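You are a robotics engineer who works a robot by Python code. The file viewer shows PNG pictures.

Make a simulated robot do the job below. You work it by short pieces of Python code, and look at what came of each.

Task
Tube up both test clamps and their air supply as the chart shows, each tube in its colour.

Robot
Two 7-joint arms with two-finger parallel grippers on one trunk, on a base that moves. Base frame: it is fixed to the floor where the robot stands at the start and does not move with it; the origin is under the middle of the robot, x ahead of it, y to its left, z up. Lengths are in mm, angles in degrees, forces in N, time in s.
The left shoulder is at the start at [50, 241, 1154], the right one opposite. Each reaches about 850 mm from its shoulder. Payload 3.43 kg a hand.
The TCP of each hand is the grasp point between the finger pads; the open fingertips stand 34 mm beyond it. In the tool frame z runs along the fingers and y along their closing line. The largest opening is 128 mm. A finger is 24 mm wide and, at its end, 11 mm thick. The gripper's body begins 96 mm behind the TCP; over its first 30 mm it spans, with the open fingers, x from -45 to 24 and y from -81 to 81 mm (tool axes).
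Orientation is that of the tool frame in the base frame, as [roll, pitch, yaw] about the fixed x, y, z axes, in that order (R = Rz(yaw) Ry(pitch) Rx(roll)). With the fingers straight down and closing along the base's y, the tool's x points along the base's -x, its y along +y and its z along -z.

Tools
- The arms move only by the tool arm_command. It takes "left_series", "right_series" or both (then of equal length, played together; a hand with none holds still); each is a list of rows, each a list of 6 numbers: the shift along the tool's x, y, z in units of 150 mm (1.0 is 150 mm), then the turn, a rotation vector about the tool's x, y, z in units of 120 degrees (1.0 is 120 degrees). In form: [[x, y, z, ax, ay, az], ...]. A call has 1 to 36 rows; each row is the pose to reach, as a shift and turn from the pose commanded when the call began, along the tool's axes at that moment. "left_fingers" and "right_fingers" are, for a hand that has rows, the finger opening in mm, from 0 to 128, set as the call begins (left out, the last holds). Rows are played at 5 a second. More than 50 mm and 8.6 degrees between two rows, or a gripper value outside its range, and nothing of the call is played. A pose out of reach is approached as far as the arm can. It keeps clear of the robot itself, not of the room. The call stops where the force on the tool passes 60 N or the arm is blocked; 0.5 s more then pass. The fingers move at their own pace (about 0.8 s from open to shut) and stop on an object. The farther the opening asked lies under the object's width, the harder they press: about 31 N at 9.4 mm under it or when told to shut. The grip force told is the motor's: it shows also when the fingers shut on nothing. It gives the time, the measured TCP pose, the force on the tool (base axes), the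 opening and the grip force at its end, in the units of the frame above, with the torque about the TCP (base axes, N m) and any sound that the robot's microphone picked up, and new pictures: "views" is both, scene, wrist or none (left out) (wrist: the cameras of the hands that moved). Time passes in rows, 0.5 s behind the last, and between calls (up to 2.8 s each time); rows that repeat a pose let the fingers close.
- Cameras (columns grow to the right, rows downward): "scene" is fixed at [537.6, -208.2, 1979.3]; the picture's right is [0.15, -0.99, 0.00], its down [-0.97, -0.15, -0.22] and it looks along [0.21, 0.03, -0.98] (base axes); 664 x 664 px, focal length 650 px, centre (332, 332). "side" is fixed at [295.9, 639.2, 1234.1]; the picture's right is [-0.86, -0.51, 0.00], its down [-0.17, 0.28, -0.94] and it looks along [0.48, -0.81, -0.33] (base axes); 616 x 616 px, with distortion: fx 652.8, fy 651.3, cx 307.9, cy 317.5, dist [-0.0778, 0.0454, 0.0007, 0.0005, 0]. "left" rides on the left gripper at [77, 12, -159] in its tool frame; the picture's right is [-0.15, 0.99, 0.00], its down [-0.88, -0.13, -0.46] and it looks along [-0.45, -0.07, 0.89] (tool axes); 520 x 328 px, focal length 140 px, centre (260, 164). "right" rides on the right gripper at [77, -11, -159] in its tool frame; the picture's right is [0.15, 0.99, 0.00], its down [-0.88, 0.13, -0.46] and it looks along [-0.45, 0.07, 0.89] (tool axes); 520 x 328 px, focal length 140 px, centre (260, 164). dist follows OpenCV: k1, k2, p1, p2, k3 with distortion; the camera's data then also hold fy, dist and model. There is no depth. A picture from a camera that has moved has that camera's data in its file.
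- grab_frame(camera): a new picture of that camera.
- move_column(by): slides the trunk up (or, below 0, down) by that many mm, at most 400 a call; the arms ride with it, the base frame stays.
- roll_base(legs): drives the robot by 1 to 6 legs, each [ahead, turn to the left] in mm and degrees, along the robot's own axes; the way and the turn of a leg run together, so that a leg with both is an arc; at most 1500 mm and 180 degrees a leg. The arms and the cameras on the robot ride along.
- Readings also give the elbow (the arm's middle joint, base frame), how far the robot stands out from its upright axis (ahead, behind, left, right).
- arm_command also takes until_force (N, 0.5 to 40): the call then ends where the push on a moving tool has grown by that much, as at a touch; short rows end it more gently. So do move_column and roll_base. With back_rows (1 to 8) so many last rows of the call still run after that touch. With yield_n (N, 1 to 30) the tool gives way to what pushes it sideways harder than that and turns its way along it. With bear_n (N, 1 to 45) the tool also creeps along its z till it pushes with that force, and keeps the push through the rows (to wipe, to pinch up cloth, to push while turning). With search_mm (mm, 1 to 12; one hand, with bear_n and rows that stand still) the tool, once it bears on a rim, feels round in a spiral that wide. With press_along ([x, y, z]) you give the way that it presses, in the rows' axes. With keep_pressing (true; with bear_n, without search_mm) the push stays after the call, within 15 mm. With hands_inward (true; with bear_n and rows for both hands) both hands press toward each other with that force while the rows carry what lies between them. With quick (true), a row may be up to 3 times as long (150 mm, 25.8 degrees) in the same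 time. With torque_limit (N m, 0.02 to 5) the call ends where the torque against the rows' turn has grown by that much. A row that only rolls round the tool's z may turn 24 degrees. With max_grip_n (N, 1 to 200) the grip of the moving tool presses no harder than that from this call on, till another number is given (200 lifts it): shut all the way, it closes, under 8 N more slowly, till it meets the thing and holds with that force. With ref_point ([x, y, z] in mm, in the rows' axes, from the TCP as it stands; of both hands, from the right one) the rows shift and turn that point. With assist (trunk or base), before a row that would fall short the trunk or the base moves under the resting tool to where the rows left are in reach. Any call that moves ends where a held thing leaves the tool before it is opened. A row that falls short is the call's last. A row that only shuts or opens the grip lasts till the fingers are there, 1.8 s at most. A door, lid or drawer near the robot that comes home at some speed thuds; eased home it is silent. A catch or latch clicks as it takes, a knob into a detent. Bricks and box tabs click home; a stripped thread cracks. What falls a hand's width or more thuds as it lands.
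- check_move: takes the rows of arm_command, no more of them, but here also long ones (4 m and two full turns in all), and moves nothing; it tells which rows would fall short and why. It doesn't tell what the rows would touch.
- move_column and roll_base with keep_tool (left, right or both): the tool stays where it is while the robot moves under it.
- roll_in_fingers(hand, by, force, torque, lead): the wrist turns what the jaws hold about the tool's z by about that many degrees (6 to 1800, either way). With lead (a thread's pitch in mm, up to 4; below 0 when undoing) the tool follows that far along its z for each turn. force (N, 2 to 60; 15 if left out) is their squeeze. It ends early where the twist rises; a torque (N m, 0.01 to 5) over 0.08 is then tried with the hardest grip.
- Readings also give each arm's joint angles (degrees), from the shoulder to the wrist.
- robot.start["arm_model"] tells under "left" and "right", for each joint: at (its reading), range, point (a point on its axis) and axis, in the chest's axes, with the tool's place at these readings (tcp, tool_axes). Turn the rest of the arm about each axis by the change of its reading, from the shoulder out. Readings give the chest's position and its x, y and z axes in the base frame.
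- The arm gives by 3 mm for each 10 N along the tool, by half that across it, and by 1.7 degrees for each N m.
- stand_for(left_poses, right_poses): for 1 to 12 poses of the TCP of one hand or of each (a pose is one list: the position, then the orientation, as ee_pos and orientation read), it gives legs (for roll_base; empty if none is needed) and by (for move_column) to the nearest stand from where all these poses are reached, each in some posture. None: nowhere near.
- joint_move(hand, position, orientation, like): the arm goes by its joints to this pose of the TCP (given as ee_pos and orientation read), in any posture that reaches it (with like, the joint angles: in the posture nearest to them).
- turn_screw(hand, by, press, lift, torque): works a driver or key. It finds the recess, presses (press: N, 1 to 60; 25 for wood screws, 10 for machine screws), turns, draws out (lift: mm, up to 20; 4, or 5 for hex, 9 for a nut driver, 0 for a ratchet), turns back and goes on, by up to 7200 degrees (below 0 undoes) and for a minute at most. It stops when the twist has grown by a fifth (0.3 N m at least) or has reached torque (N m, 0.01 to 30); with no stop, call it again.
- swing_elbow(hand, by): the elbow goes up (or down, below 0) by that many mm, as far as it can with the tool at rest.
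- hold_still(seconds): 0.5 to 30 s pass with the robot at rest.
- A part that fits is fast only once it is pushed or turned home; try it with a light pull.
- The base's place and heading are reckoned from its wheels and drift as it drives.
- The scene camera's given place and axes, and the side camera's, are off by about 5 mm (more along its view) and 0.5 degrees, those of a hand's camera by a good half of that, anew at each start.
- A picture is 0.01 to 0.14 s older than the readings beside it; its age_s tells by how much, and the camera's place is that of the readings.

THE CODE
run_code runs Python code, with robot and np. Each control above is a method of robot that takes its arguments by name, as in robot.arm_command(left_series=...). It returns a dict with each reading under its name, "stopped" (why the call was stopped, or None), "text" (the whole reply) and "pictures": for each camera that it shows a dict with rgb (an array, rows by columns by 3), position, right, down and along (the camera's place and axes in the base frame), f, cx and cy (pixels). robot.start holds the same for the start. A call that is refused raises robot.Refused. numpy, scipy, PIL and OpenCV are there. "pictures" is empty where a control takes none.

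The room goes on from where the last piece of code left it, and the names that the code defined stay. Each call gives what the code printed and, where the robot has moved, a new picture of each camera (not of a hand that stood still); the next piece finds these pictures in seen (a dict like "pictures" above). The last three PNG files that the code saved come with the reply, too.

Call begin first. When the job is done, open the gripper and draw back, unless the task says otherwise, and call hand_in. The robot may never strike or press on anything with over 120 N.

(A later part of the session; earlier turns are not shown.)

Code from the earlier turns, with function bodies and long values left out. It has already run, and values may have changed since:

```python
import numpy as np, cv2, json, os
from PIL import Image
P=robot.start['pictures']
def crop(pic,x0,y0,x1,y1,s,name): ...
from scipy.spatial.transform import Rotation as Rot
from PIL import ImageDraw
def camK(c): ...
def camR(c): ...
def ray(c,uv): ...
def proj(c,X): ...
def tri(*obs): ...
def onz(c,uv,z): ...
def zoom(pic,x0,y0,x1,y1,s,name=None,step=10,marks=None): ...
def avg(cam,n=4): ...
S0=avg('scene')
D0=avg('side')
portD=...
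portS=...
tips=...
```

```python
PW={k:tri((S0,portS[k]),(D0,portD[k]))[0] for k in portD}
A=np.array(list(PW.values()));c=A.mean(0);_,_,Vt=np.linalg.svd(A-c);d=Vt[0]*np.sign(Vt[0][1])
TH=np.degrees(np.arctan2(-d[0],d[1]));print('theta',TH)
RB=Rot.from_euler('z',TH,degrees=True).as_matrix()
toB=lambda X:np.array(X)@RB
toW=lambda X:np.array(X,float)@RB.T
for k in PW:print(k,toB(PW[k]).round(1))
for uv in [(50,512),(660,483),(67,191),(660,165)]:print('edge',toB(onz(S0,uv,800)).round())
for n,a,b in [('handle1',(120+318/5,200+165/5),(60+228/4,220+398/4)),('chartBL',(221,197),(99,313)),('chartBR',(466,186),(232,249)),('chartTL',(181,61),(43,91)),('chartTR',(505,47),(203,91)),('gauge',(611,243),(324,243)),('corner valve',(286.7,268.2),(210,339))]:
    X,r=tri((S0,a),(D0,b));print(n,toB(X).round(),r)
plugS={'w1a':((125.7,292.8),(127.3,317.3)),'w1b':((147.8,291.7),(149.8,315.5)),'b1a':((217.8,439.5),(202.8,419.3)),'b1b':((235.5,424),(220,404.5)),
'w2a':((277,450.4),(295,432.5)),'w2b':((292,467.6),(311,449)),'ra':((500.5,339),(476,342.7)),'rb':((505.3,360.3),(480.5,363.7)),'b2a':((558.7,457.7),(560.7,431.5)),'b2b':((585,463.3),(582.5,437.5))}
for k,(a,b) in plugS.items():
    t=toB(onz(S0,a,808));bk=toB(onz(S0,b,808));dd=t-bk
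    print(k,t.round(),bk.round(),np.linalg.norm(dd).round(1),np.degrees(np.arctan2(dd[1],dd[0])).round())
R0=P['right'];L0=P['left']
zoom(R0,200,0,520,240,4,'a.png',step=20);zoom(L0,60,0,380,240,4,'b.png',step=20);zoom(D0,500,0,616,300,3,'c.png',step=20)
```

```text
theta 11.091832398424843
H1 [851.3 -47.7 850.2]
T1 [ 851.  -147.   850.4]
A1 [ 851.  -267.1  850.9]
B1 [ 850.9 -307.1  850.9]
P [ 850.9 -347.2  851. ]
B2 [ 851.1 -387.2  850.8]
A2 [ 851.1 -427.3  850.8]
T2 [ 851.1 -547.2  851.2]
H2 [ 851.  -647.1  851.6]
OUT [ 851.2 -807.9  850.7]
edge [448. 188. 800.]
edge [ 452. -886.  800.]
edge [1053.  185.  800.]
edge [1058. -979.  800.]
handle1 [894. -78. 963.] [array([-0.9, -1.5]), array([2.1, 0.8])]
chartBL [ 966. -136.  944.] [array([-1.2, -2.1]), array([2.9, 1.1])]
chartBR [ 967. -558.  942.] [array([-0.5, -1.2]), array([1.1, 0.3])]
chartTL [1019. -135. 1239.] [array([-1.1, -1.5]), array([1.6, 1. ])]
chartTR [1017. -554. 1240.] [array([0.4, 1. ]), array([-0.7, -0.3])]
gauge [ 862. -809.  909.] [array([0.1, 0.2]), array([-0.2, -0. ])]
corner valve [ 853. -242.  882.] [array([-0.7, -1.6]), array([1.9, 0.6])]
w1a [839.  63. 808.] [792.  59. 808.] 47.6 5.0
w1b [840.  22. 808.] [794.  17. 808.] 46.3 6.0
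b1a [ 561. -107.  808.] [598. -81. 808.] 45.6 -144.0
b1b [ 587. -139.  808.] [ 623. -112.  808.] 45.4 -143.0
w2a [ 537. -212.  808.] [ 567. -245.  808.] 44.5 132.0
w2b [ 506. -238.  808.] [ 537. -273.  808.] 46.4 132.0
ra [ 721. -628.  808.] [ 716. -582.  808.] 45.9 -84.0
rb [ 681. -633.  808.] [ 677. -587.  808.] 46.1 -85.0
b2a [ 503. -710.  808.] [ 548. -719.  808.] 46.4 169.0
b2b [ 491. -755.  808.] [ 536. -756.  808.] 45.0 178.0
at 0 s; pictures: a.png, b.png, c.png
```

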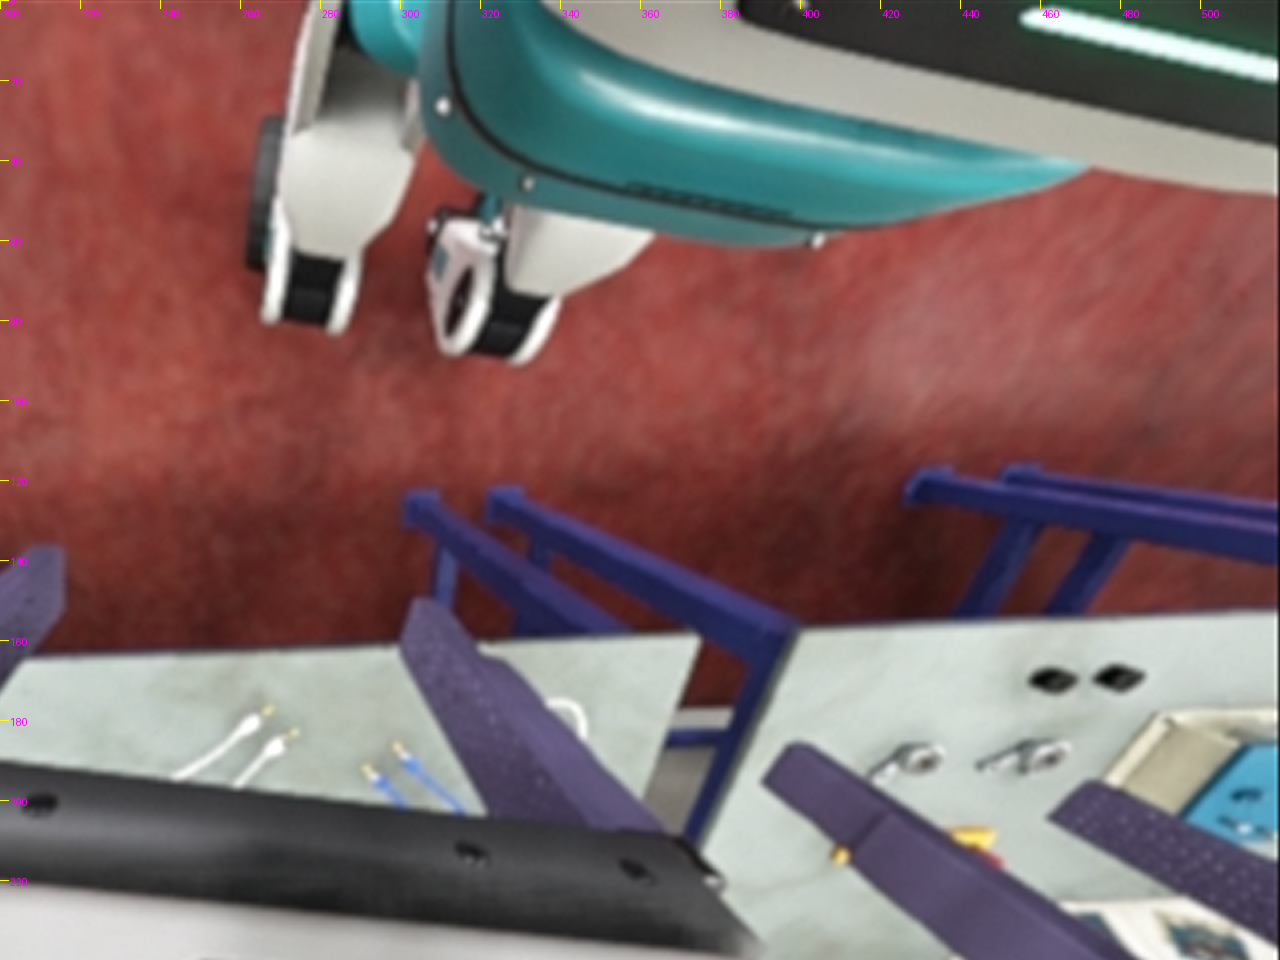

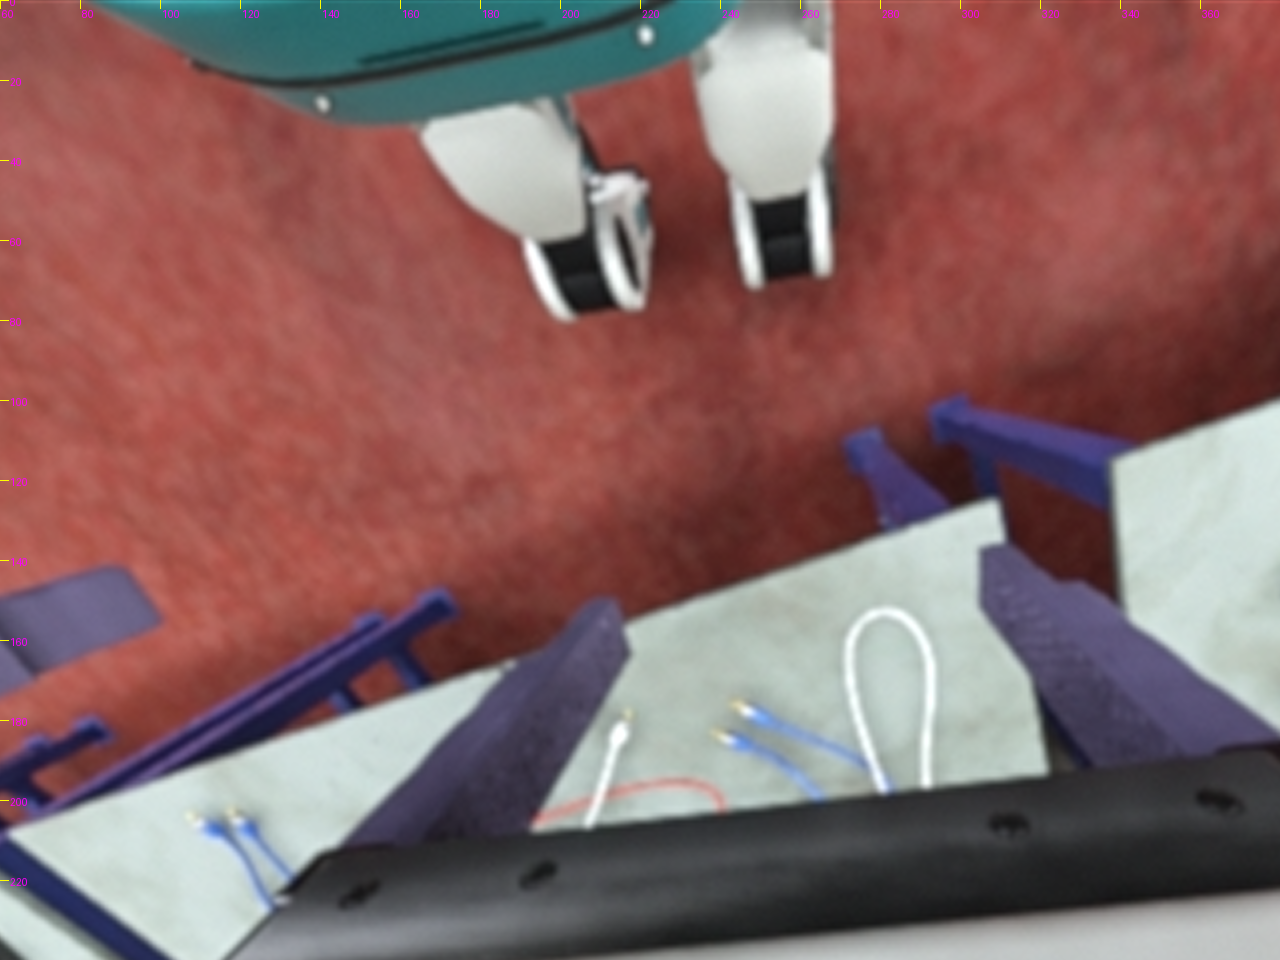

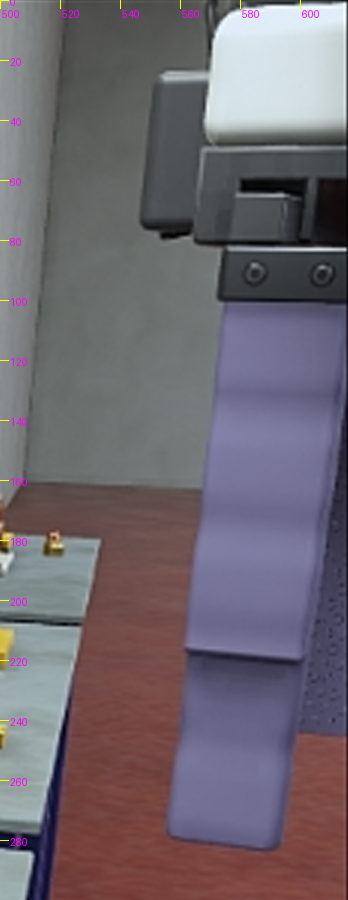

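```python
for n,a,b in [('kneeR',(277,82),(205,79)),('kneeL',(325,89),(255,71)),('screw',(332,46),(140,26)),('screw2',(404,60),(221,9)),('foot',(305,127),(276,112))]:
    X,r=tri((R0,a),(L0,b));print(n,X.round(),toB(X).round(),r)
def RT(yaw,tilt=0):
    # tool rotation in bench frame: yaw = direction of tool -x (plug direction); tilt>0: fingers lean toward that direction
    R0_=np.diag([-1.,1,-1])
    return Rot.from_euler('z',yaw,degrees=True).as_matrix()@Rot.from_euler('y',-tilt,degrees=True).as_matrix()@R0_
def pose6(p,R):
    return list(np.round(toW(p),1))+list(np.round(Rot.from_matrix(RB@R).as_euler('xyz',degrees=True),2))
Lp=[pose6([830,v,877],RT(0)) for v in (-47,-147,-307)]+[pose6([800,60,835],RT(0)),pose6([590,-90,835],RT(-144))]
Rp=[pose6([830,v,877],RT(0)) for v in (-347,-547,-807)]+[pose6([530,-740,835],RT(175)),pose6([700,-600,835],RT(-85))]
r=robot.stand_for(left_poses=Lp,right_poses=Rp);print(r)
```

```text
kneeR [ 181. -130.  513.] [ 152. -162.  513.] [array([ 0.1, -0.2]), array([0. , 0.2])]
kneeL [179. 116. 503.] [198.  79. 503.] [array([-0.3,  0.8]), array([-0.1, -0.9])]
screw [137. -79. 957.] [ 120. -104.  957.] [array([ 0.6, -1.2]), array([0.7, 1.4])]
screw2 [136.  76. 953.] [148.  49. 953.] [array([ 0.9, -1.1]), array([0.2, 1.6])]
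foot [450. 240.  21.] [488. 149.  21.] [array([ 0.2, -0.4]), array([-0. ,  0.5])]
{'stopped': None, 'text': 'legs: None\nby: None', 'legs': None, 'by': None, 'pictures': {}}
at 0 s; pictures: scene, side
```

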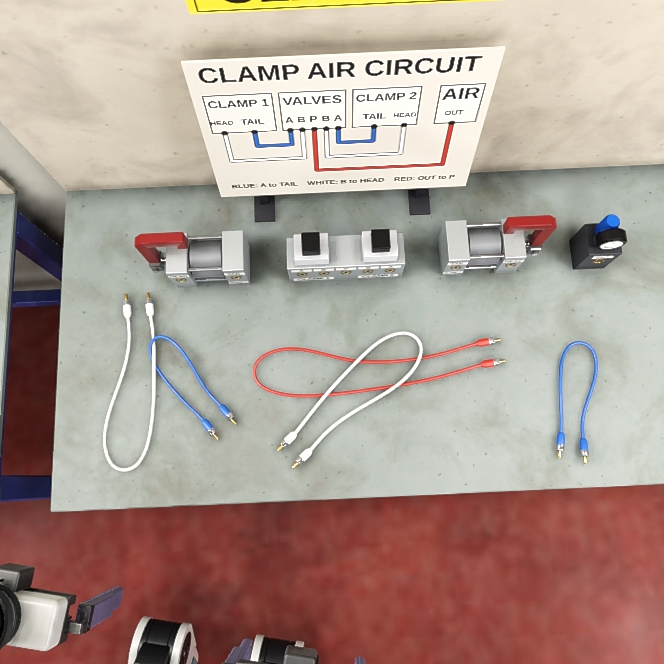

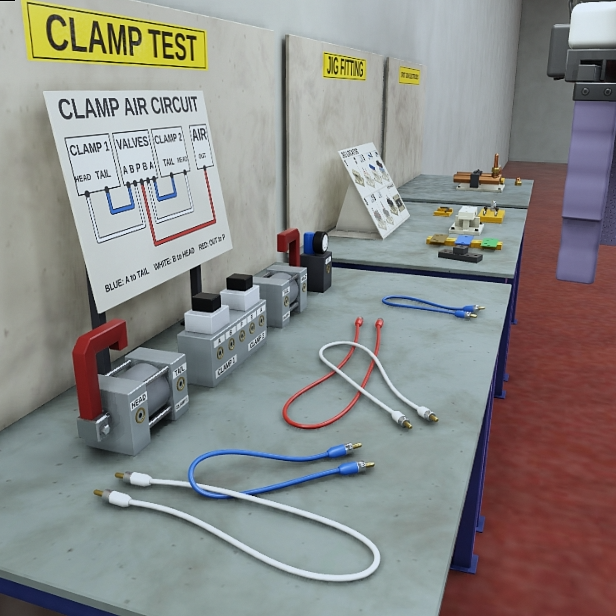

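```python
from scipy.optimize import least_squares
AM=robot.start['arm_model']
def rod(a,t):
    K=np.array([[0,-a[2],a[1]],[a[2],0,-a[0]],[-a[1],a[0],0]]);return np.eye(3)+np.sin(t)*K+(1-np.cos(t))*K@K
MOD={h:dict(at=np.array(AM[h]['at']),rng=np.array(AM[h]['range']),pt=np.array(AM[h]['point']),ax=np.array([np.array(a)/np.linalg.norm(a) for a in AM[h]['axis']]),tcp=np.array(AM[h]['tcp']),R=np.array(AM[h]['tool_axes']).T) for h in AM}
def fk(h,q,full=False):
    m=MOD[h];R=np.eye(3);t=np.zeros(3);pts=[]
    for i in range(7):
        pts.append(R@m['pt'][i]+t)
        Ri=rod(m['ax'][i],np.radians(q[i]-m['at'][i]));ti=m['pt'][i]-Ri@m['pt'][i]
        t=R@ti+t;R=R@Ri
    return (R@m['tcp']+t,R@m['R'],pts) if full else (R@m['tcp']+t,R@m['R'])
def ik(h,p,R,q0=None,w=0.02,marg=3):
    m=MOD[h];q0=m['at'].copy() if q0 is None else np.array(q0,float)
    lo,hi=m['rng'][:,0]+marg,m['rng'][:,1]-marg
    def f(q):
        a,b=fk(h,q);return np.r_[a-p,Rot.from_matrix(b@R.T).as_rotvec()*300,w*(q-q0)]
    s=least_squares(f,np.clip(q0,lo+.1,hi-.1),bounds=(lo,hi));return s.x,np.linalg.norm(s.fun[:6])
for ub,vb,zc in [(250,-380,1154),(250,-380,1220)]:
    ch=np.array([ub,vb,zc]);print(ub,vb,zc)
    for h,p,y in [('left',[830,-47,877],0),('left',[830,-347,877],0),('left',[800,60,835],0),('left',[590,-90,835],-144),('left',[560,-240,835],132),('right',[830,-347,877],0),('right',[830,-807,877],0),('right',[530,-740,835],175),('right',[700,-600,835],-85),('right',[560,-240,835],132)]:
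        q,e=ik(h,np.array(p)-ch,RT(y));print(h,p,y,q.round(),round(e,1))
print(robot.stand_for(left_poses=Lp[:3],right_poses=Rp[:3]))
print(robot.stand_for(right_poses=Rp))
```

```text
250 -380 1154
left [830, -47, 877] 0 [  93.   40. -104.   64.   97.  -80.   22.] 0.0
left [830, -347, 877] 0 [  91.    2. -103.   49.  100.  -81.   46.] 0.0
left [800, 60, 835] 0 [  89.   51. -105.   62.   97.  -75.   10.] 0.0
left [590, -90, 835] -144 [  97.   69. -116.  128.   80.  -73.  -85.] 0.0
left [560, -240, 835] 132 [ 119.   28. -144.  110.  129.  -47.  169.] 116.6
right [830, -347, 877] 0 [  87.  -12.  -95.   31.  -87.   85. -137.] 0.1
right [830, -807, 877] 0 [  87.   47.  -92.   57.  -90.   84. -169.] 8.1
right [530, -740, 835] 175 [ 110.  -20. -144.  141. -118.   60. -169.] 284.5
right [700, -600, 835] -85 [  77.   48.  -89.  104. -100.   84.  -39.] 0.0
right [560, -240, 835] 132 [ 118.  -20. -126.  113. -101.   36. -169.] 98.6
250 -380 1220
left [830, -47, 877] 0 [  86.   38. -105.   60.   96.  -73.   21.] 0.0
left [830, -347, 877] 0 [  85.    0. -106.   45.   98.  -75.   44.] 0.0
left [800, 60, 835] 0 [  81.   47. -105.   56.   98.  -68.    7.] 0.0
left [590, -90, 835] -144 [  95.   63. -128.  122.   73.  -61.  -81.] 0.0
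left [560, -240, 835] 132 [ 106.   29. -144.  104.  122.  -42.  169.] 119.2
right [830, -347, 877] 0 [  80.  -16.  -98.   23.  -89.   79. -141.] 0.1
right [830, -807, 877] 0 [  81.   45.  -95.   55.  -90.   76. -169.] 11.7
right [530, -740, 835] 175 [ 105.  -20. -144.  141. -119.   64. -169.] 278.3
right [700, -600, 835] -85 [  70.   46.  -90.   99. -107.   78.  -40.] 0.0
right [560, -240, 835] 132 [ 106.  -20. -132.  108. -109.   38. -169.] 91.7
{'stopped': None, 'text': 'legs: [[0.0, -38.7], [480.2, 0.0], [0.0, 53.7]]\nby: 0.0', 'legs': [[0.0, -38.7], [480.2, 0.0], [0.0, 53.7]], 'by': 0.0, 'pictures': {}}
{'stopped': None, 'text': 'legs: [[0.0, -36.9], [375.0, 0.0], [0.0, 66.9]]\nby: 0.0', 'legs': [[0.0, -36.9], [375.0, 0.0], [0.0, 66.9]], 'by': 0.0, 'pictures': {}}
at 0 s; pictures: scene, side
```

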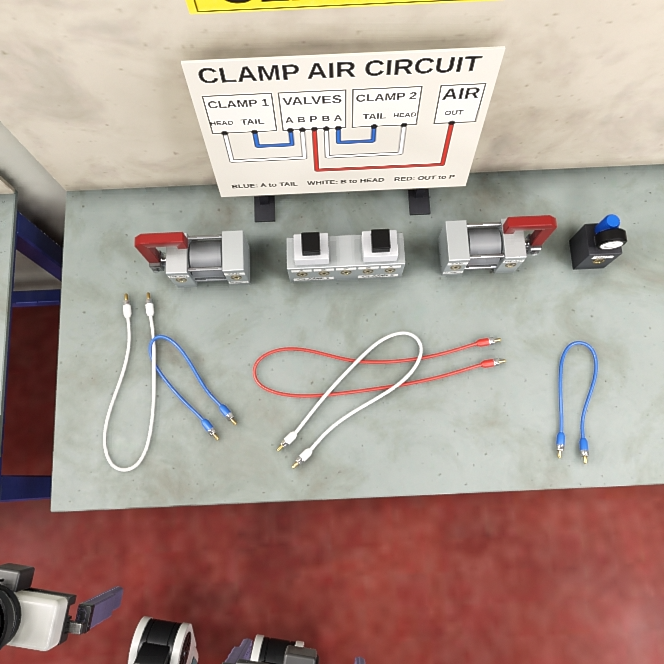

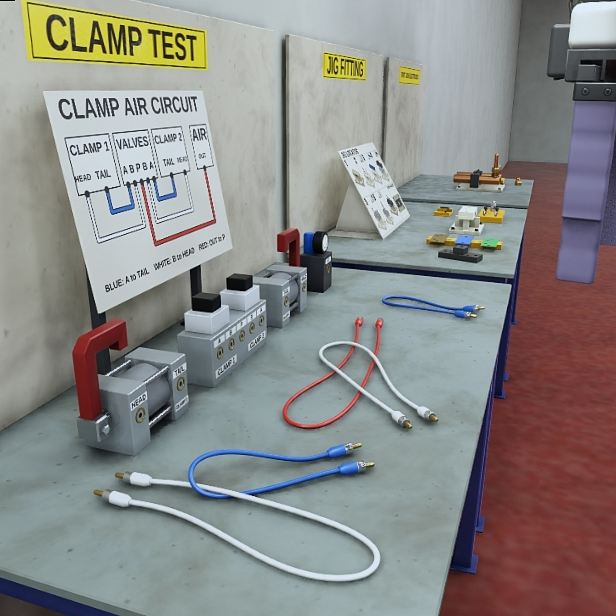

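```python
tg=toW([140,-390,0]);x0,y0,h0=robot.start['robot x, y, heading']
ang=np.degrees(np.arctan2(tg[1]-y0,tg[0]-x0));dist=np.hypot(tg[0]-x0,tg[1]-y0)
r=robot.roll_base(legs=[[0,float(ang-h0)],[float(dist),0],[0,float(TH-ang)]])
print(r['text']);ST=r
print(toB(list(r['robot x, y, heading'][:2])+[0]))
```

```text
time: 8.3
left_ee_pos: [535.3, -165.4, 1147.3]
left_orientation: [179.9, 0.0, -167.5]
left_ft_force: [-0.5, 0.0, -0.2]
left_torque: [0.02, 0.01, -0.01]
left_gripper_width: 128.0
left_grasp_force: 0.0
left_joint angles: [121.7, 33.1, -83.7, 105.5, 122.9, -104.3, 78.2]
left_elbow: [401.9, 89.8, 1297.0]
right_ee_pos: [567.0, -477.0, 1143.0]
right_orientation: [-180.0, 0.0, -167.3]
right_ft_force: [-0.2, -1.3, 0.2]
right_torque: [-0.03, -0.01, 0.02]
right_gripper_width: 127.8
right_grasp_force: 0.1
right_joint angles: [111.1, 47.0, -67.3, 117.0, -57.1, 115.2, -99.5]
right_elbow: [565.1, -741.0, 1241.9]
trunk travel left (down, up): [-325.0, 76.0]
robot x, y, heading: [216.9, -353.4, 12.7]
stands out: [399.0, 280.0, 453.0, 523.0]
chest position: [214.9, -354.7, 1153.5]
chest axes: [[0.9761, 0.2175, 0.0], [-0.2175, 0.9761, 0.0002], [0.0, -0.0002, 1.0]]
[ 144.86050233 -388.52619585    0.        ]
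at 8 s; pictures: scene, right, left, side
```

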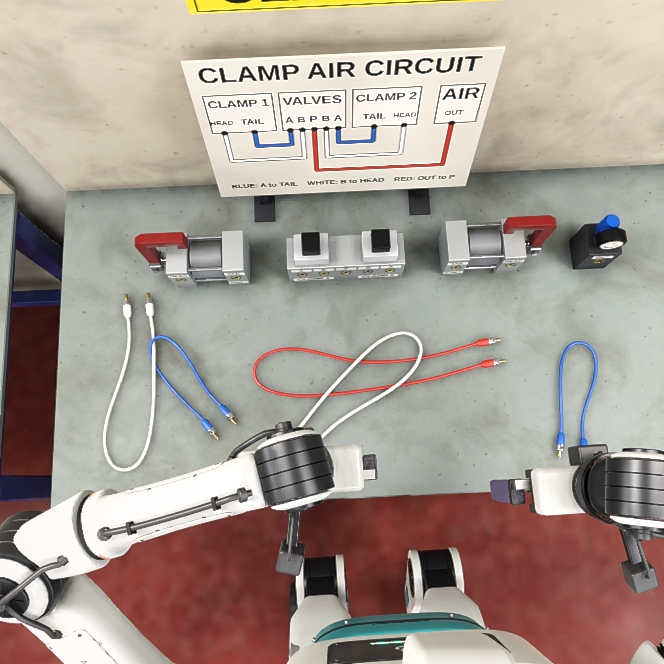

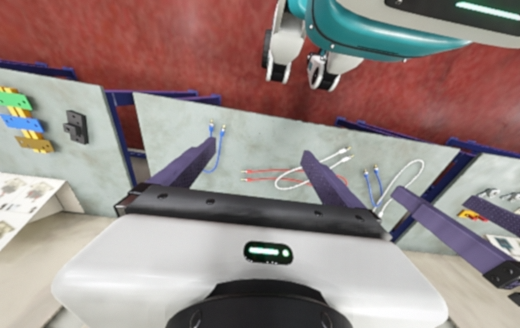

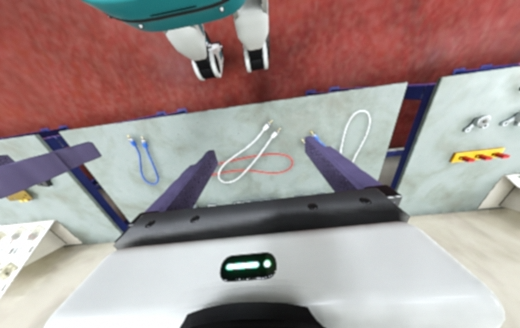

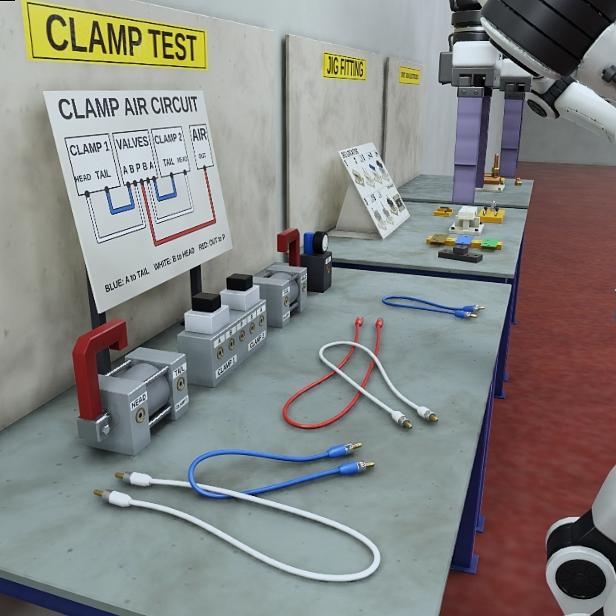

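```python
for z in (900,950,1000,1100): print(z,toB(onz(S0,(400,612),z)).round())
for z in (450,500,550): print('knee',z,toB(onz(S0,(435,548),z)).round(), toB(onz(S0,(322,555),z)).round())
r=robot.roll_base(legs=[[0,-1.5],[115,0]])
print(r['text']);ST=r
print(toB(list(r['robot x, y, heading'][:2])+[0]))
```

```text
900 [ 278. -404.  900.]
950 [ 288. -400.  950.]
1000 [ 298. -395. 1000.]
1100 [ 317. -386. 1100.]
knee 450 [ 321. -532.  450.] [ 317. -278.  450.]
knee 500 [ 327. -524.  500.] [ 323. -279.  500.]
knee 550 [ 332. -517.  550.] [ 329. -280.  550.]
time: 10.1
left_ee_pos: [651.5, -152.8, 1146.9]
left_orientation: [180.0, -0.1, -169.0]
left_ft_force: [0.7, -1.2, 0.3]
left_torque: [0.02, 0.04, 0.04]
left_gripper_width: 128.0
left_grasp_force: 0.0
left_joint angles: [121.7, 33.1, -83.7, 105.5, 122.9, -104.3, 78.2]
left_elbow: [527.5, 109.0, 1298.1]
right_ee_pos: [675.6, -462.6, 1141.9]
right_orientation: [-180.0, 0.0, -169.1]
right_ft_force: [1.2, -0.4, -0.1]
right_torque: [0.0, 0.02, 0.04]
right_gripper_width: 127.8
right_grasp_force: 0.1
right_joint angles: [111.1, 47.0, -67.3, 117.0, -57.1, 115.2, -99.5]
right_elbow: [666.9, -732.0, 1241.7]
trunk travel left (down, up): [-325.0, 76.0]
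robot x, y, heading: [325.2, -334.3, 11.1]
stands out: [400.0, 280.0, 453.0, 523.0]
chest position: [327.2, -332.0, 1153.0]
chest axes: [[0.9816, 0.1909, -0.0006], [-0.1909, 0.9816, 0.0], [0.0006, 0.0001, 1.0]]
[ 254.8119667  -390.61796122    0.        ]
at 10 s; pictures: scene, right, left, side
```

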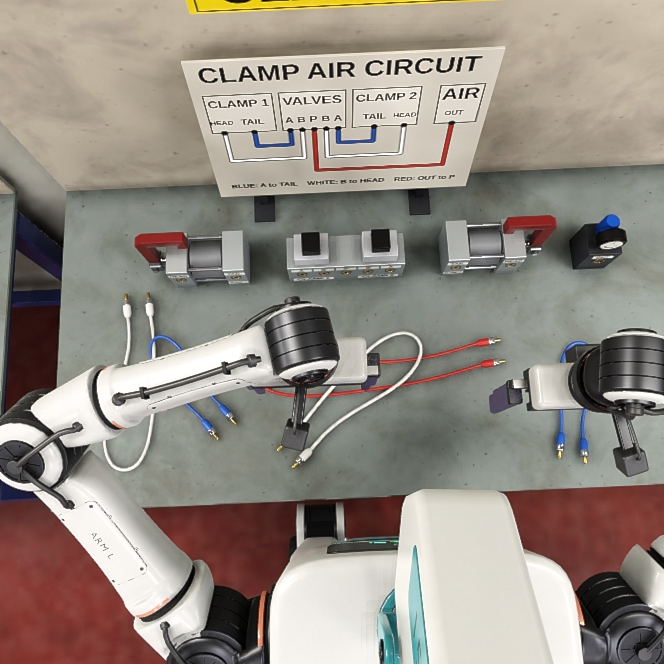

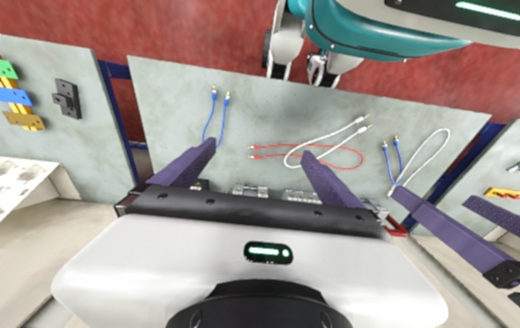

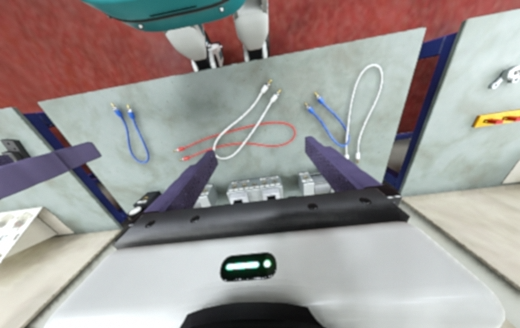

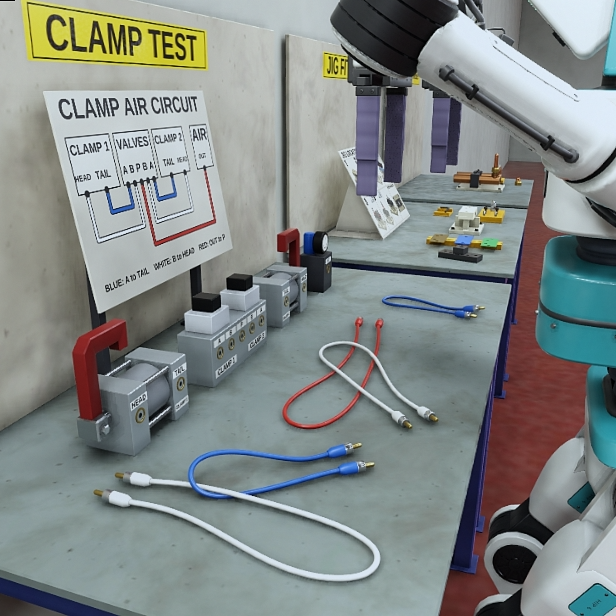

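```python
from scipy.spatial.transform import Slerp
def getpose(h,r=None):
    r=r or ST
    return toB(r[h+'_ee_pos']),RB.T@Rot.from_euler('xyz',r[h+'_orientation'],degrees=True).as_matrix()
def yawof(R):
    y=R[:,1];return np.degrees(np.arctan2(y[1],y[0]))-90
def tiltof(R):
    y=yawof(R);f=np.array([np.cos(np.radians(y)),np.sin(np.radians(y)),0]);return np.degrees(np.arctan2(R[:,2]@f,-R[2,2]))
def show(h,r=None):
    r=r or ST;p,R=getpose(h,r)
    print(h,'p',p.round(1),'yaw %.1f tilt %.1f roll %.1f'%((yawof(R)+180)%360-180,tiltof(R),np.degrees(np.arcsin(R[2,1]))),'F',toB(r[h+'_ft_force']).round(1),'w',r[h+'_gripper_width'],'g',r[h+'_grasp_force'],'q',np.round(r[h+'_joint angles']).astype(int).tolist(),'stop',r['stopped'])
def path(h,wps,ds=30,da=7):
    p,R=getpose(h);out=[]
    for p1,R1 in wps:
        p1=p.copy() if p1 is None else np.array(p1,float);R1=R if R1 is None else R1
        a=np.degrees(Rot.from_matrix(R.T@R1).magnitude());n=int(max(1,np.ceil(np.linalg.norm(p1-p)/ds),np.ceil(a/da)))
        rv=Rot.from_matrix(R.T@R1).as_rotvec()
        for i in range(1,n+1):out.append((p+(p1-p)*i/n,R@Rot.from_rotvec(rv*i/n).as_matrix()))
        p,R=p1,R1
    return out
def rows(h,ps):
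    p,R=getpose(h)
    return [[float(x) for x in np.r_[R.T@(a-p)/150,np.degrees(Rot.from_matrix(R.T@B).as_rotvec())/120]] for a,B in ps]
LOG=[]
def cmd(**k):
    global ST
    r=robot.arm_command(**k);ST=r
    ex=[l for l in r['text'].split('\n') if not l.startswith(('time','left_','right_','trunk travel','robot x','stands out','chest'))]
    if ex:print('  >>',ex)
    return r
def go(h,wps,f=None,ds=30,da=7,hold=1,views='none',**k):
    if isinstance(wps,tuple):wps=[wps]
    ps=path(h,wps,ds,da);ps+= [ps[-1]]*hold
    while ps:
        R=getpose(h)[1];n=0
        while n<min(36,len(ps)) and Rot.from_matrix(R.T@ps[n][1]).magnitude()<np.radians(170):n+=1
        a={h+'_series':rows(h,ps[:n]),'views':views}
        if f is not None:a[h+'_fingers']=f
        r=cmd(**a,**k);ps=ps[n:]
        if r['stopped']:break
    return r
def grip(h,f,n=1,**k):
    return cmd(**{h+'_series':[[0]*6]*n,h+'_fingers':f,'views':'none'},**k)
def chk(h,wps):
    if isinstance(wps,tuple):wps=[wps]
    ps=path(h,wps,60,20);print(robot.check_move(**{h+'_series':rows(h,ps)})['text'])
def chest():return toB(ST['chest position'])
show('left');show('right');print(chest())
qn=[100,40,-100,80,90,-80,20]
for h,p,y in [('right',[830,-347,877],0),('right',[830,-807,877],0),('right',[530,-740,835],175),('right',[700,-600,835],-85),('right',[560,-240,835],132),('right',[600,-650,1050],0)]:
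    q0=np.array(qn,float);q0[6]=20-y*0.9
    q,e=ik(h,np.array(p)-chest(),RT(y),q0);print(h,p,y,q.round(),round(e,1))
```

```text
left p [ 609.9 -275.3 1146.9] yaw -0.1 tilt -0.1 roll 0.0 F [ 0.5 -1.3  0.3] w 128.0 g 0.0 q [122, 33, -84, 106, 123, -104, 78] stop None
right p [ 574.  -583.9 1141.9] yaw -0.2 tilt -0.0 roll -0.0 F [ 1.1 -0.6 -0.1] w 127.8 g 0.1 q [111, 47, -67, 117, -57, 115, -100] stop None
[ 257.21708568 -388.74568915 1153.        ]
right [830, -347, 877] 0 [ 88. -12. -98.  33.  95. -84.  45.] 0.0
right [830, -807, 877] 0 [  91.   47. -101.   58.   96.  -82.   11.] 0.0
right [530, -740, 835] 175 [  90.   91. -110.  137.   75.  -76. -128.] 0.0
right [700, -600, 835] -85 [  90.   46. -105.  105.   86.  -75.  145.] 0.0
right [560, -240, 835] 132 [  86.  -15. -102.   86.   87.  -79.  -30.] 0.0
right [600, -650, 1050] 0 [ 118.   64.  -95.  124.  112. -100.   62.] 0.0
at 10 s; pictures: none, as the robot has not moved
```

```python
go('left',([600,-60,1100],RT(0)),f=40);show('left')
go('right',([560,-700,1100],RT(0)),f=40);show('right')
q,e=ik('right',np.array([580,-700,1080])-chest(),RT(0),[110,55,-95,115,105,-95,50]);print(q.round(),e)
ps=pose6([580,-700,1080],RT(0))
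try:
    r=robot.joint_move(hand='right',position=[float(x) for x in ps[:3]],orientation=[float(x) for x in ps[3:]],like=[float(x) for x in q]);ST=r;print(r['text'])
except robot.Refused as e:print('refused',e)
show('right')
```

```text
>> ["left joints allow a turn about the tool's z of: [220.0, -120.0]"]
left p [ 603.   -59.7 1097.8] yaw -0.2 tilt 0.1 roll -0.0 F [-0.9  0.1  0.1] w 40.4 g 0.0 q [119, 71, -87, 116, 113, -112, 50] stop None
  >> ["right joints allow a turn about the tool's z of: [300.0, -50.0]"]
right p [ 558.8 -701.9 1102.3] yaw -0.1 tilt -0.0 roll -0.0 F [ 0.6 -0.4  0.2] w 39.7 g 0.0 q [114, 73, -77, 124, -62, 115, -122] stop None
[ 120.   73.  -89.  123.  115. -109.   55.] 0.002873157846379202
time: 19.3
left_ee_pos: [603.1, 57.3, 1098.3]
left_orientation: [179.9, 0.1, -169.0]
left_ft_force: [0.2, 0.1, 0.2]
left_torque: [-0.01, 0.0, -0.02]
left_gripper_width: 40.4
left_grasp_force: 0.1
left_joint angles: [119.8, 71.1, -88.0, 116.1, 113.0, -112.2, 49.7]
left_elbow: [377.4, 214.4, 1214.7]
right_ee_pos: [704.9, -575.6, 1080.1]
right_orientation: [179.9, 0.1, -169.1]
right_ft_force: [-0.6, -0.7, 0.7]
right_torque: [0.0, 0.02, 0.0]
right_gripper_width: 39.7
right_grasp_force: 0.1
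right_joint angles: [123.8, 72.2, -93.6, 123.1, 115.0, -107.7, 54.5]
right_elbow: [568.1, -825.2, 1215.6]
trunk travel left (down, up): [-325.0, 76.0]
robot x, y, heading: [325.7, -334.2, 11.1]
stands out: [393.0, 280.0, 591.0, 593.0]
chest position: [327.2, -331.9, 1153.0]
chest axes: [[0.9816, 0.1908, 0.0], [-0.1908, 0.9816, -0.0001], [0.0, 0.0001, 1.0]]
right p [ 581.  -700.5 1080.1] yaw -0.2 tilt 0.1 roll 0.1 F [-0.7 -0.6  0.7] w 39.7 g 0.1 q [124, 72, -94, 123, 115, -108, 54] stop None
at 19 s; pictures: scene, right, left, side
```

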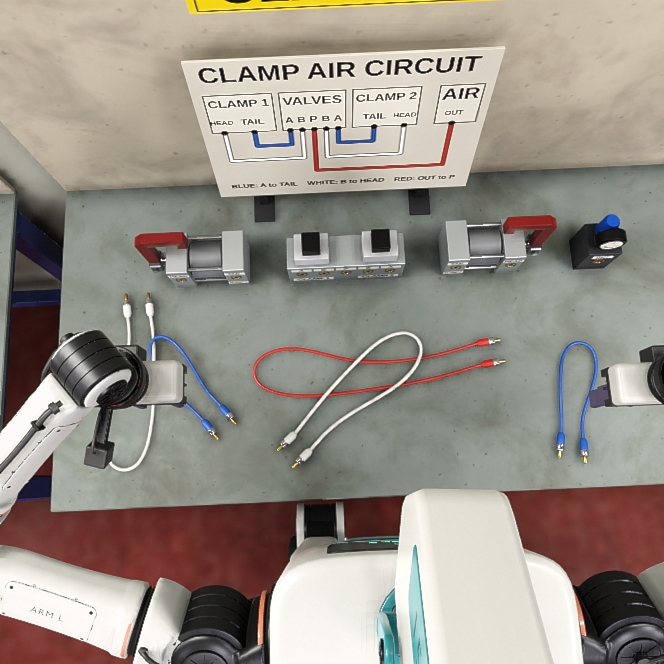

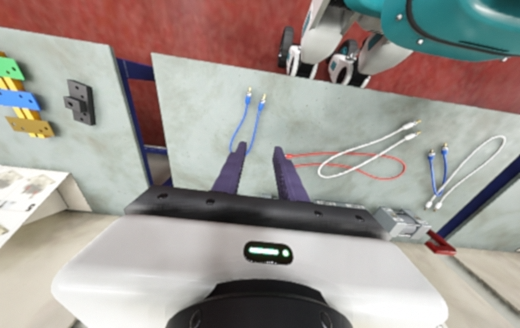

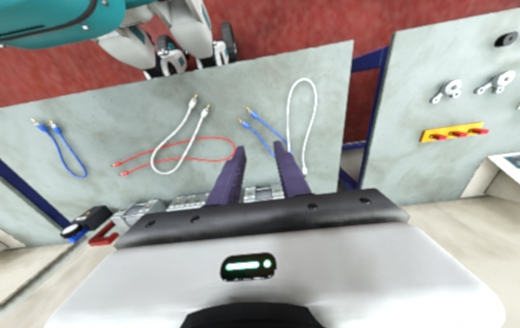

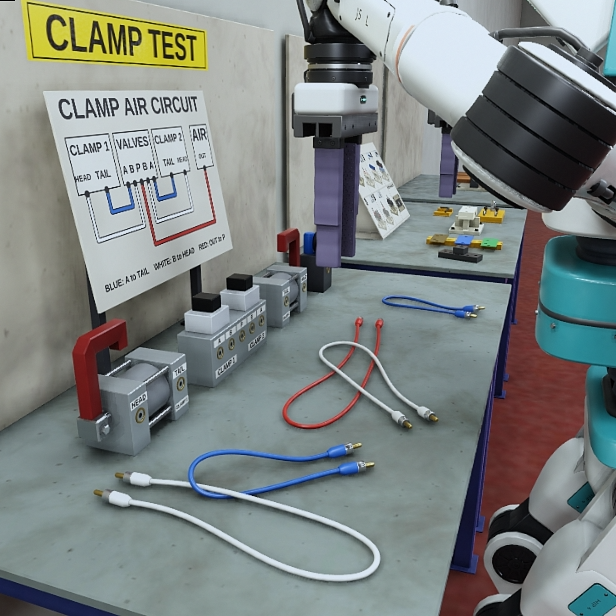

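```python
def snap(cam,n=2):
    global ST
    ps=[]
    for i in range(n):
        r=robot.grab_frame(camera=cam);ps.append(r['pictures'][cam])
    p=dict(ps[-1]);p['rgb']=np.mean([q['rgb'] for q in ps],0).round().astype(np.uint8)
    p['cam']=cam
    if cam in('left','right'):p['pose']=getpose(cam);p['w']=ST[cam+'_gripper_width']
    return p
def still(t=0.5):
    global ST
    ST=robot.hold_still(seconds=t);return ST
V=[]
for p,y,t in [([770,-730,920],0,30),([770,-560,920],0,30),([770,-400,920],0,30)]:
    go('right',(p,RT(y,t)),f=100,hold=2);still();show('right');V.append(snap('right'))
print(V[-1].keys(), robot.grab_frame(camera='right').keys())
for i,v in enumerate(V):
    zoom(v,60,60,460,240,4,'abc'[i]+'.png',step=20,marks=[proj(v,PW[k]) for k in PW])
```

```text
>> ["right joints allow a turn about the tool's z of: [120.0, -230.0]"]
right p [ 768.7 -728.9  919.9] yaw 0.4 tilt 29.8 roll 0.1 F [-0.1  0.3 -0.8] w 99.5 g 0.1 q [102, 71, -110, 115, 67, -60, 51] stop None
  >> ["right joints allow a turn about the tool's z of: [100.0, -270.0]"]
right p [ 771.5 -562.6  917.7] yaw -0.3 tilt 30.2 roll -0.2 F [-1.1  0.2 -0.5] w 99.5 g 0.0 q [98, 44, -105, 117, 60, -71, 80] stop None
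  >> ["right joints allow a turn about the tool's z of: [140.0, -270.0]"]
right p [ 770.1 -397.   921. ] yaw 0.1 tilt 30.2 roll 0.1 F [ 0.1 -0.4 -0.5] w 99.5 g 0.1 q [96, 14, -102, 101, 63, -78, 92] stop None
dict_keys(['position', 'right', 'down', 'along', 'f', 'cx', 'cy', 'age_s', 'rgb', 'cam', 'pose', 'w']) dict_keys(['stopped', 'text', 'taken', 'pictures'])
at 26 s; pictures: scene, right, side, a.png, b.png, c.png
```

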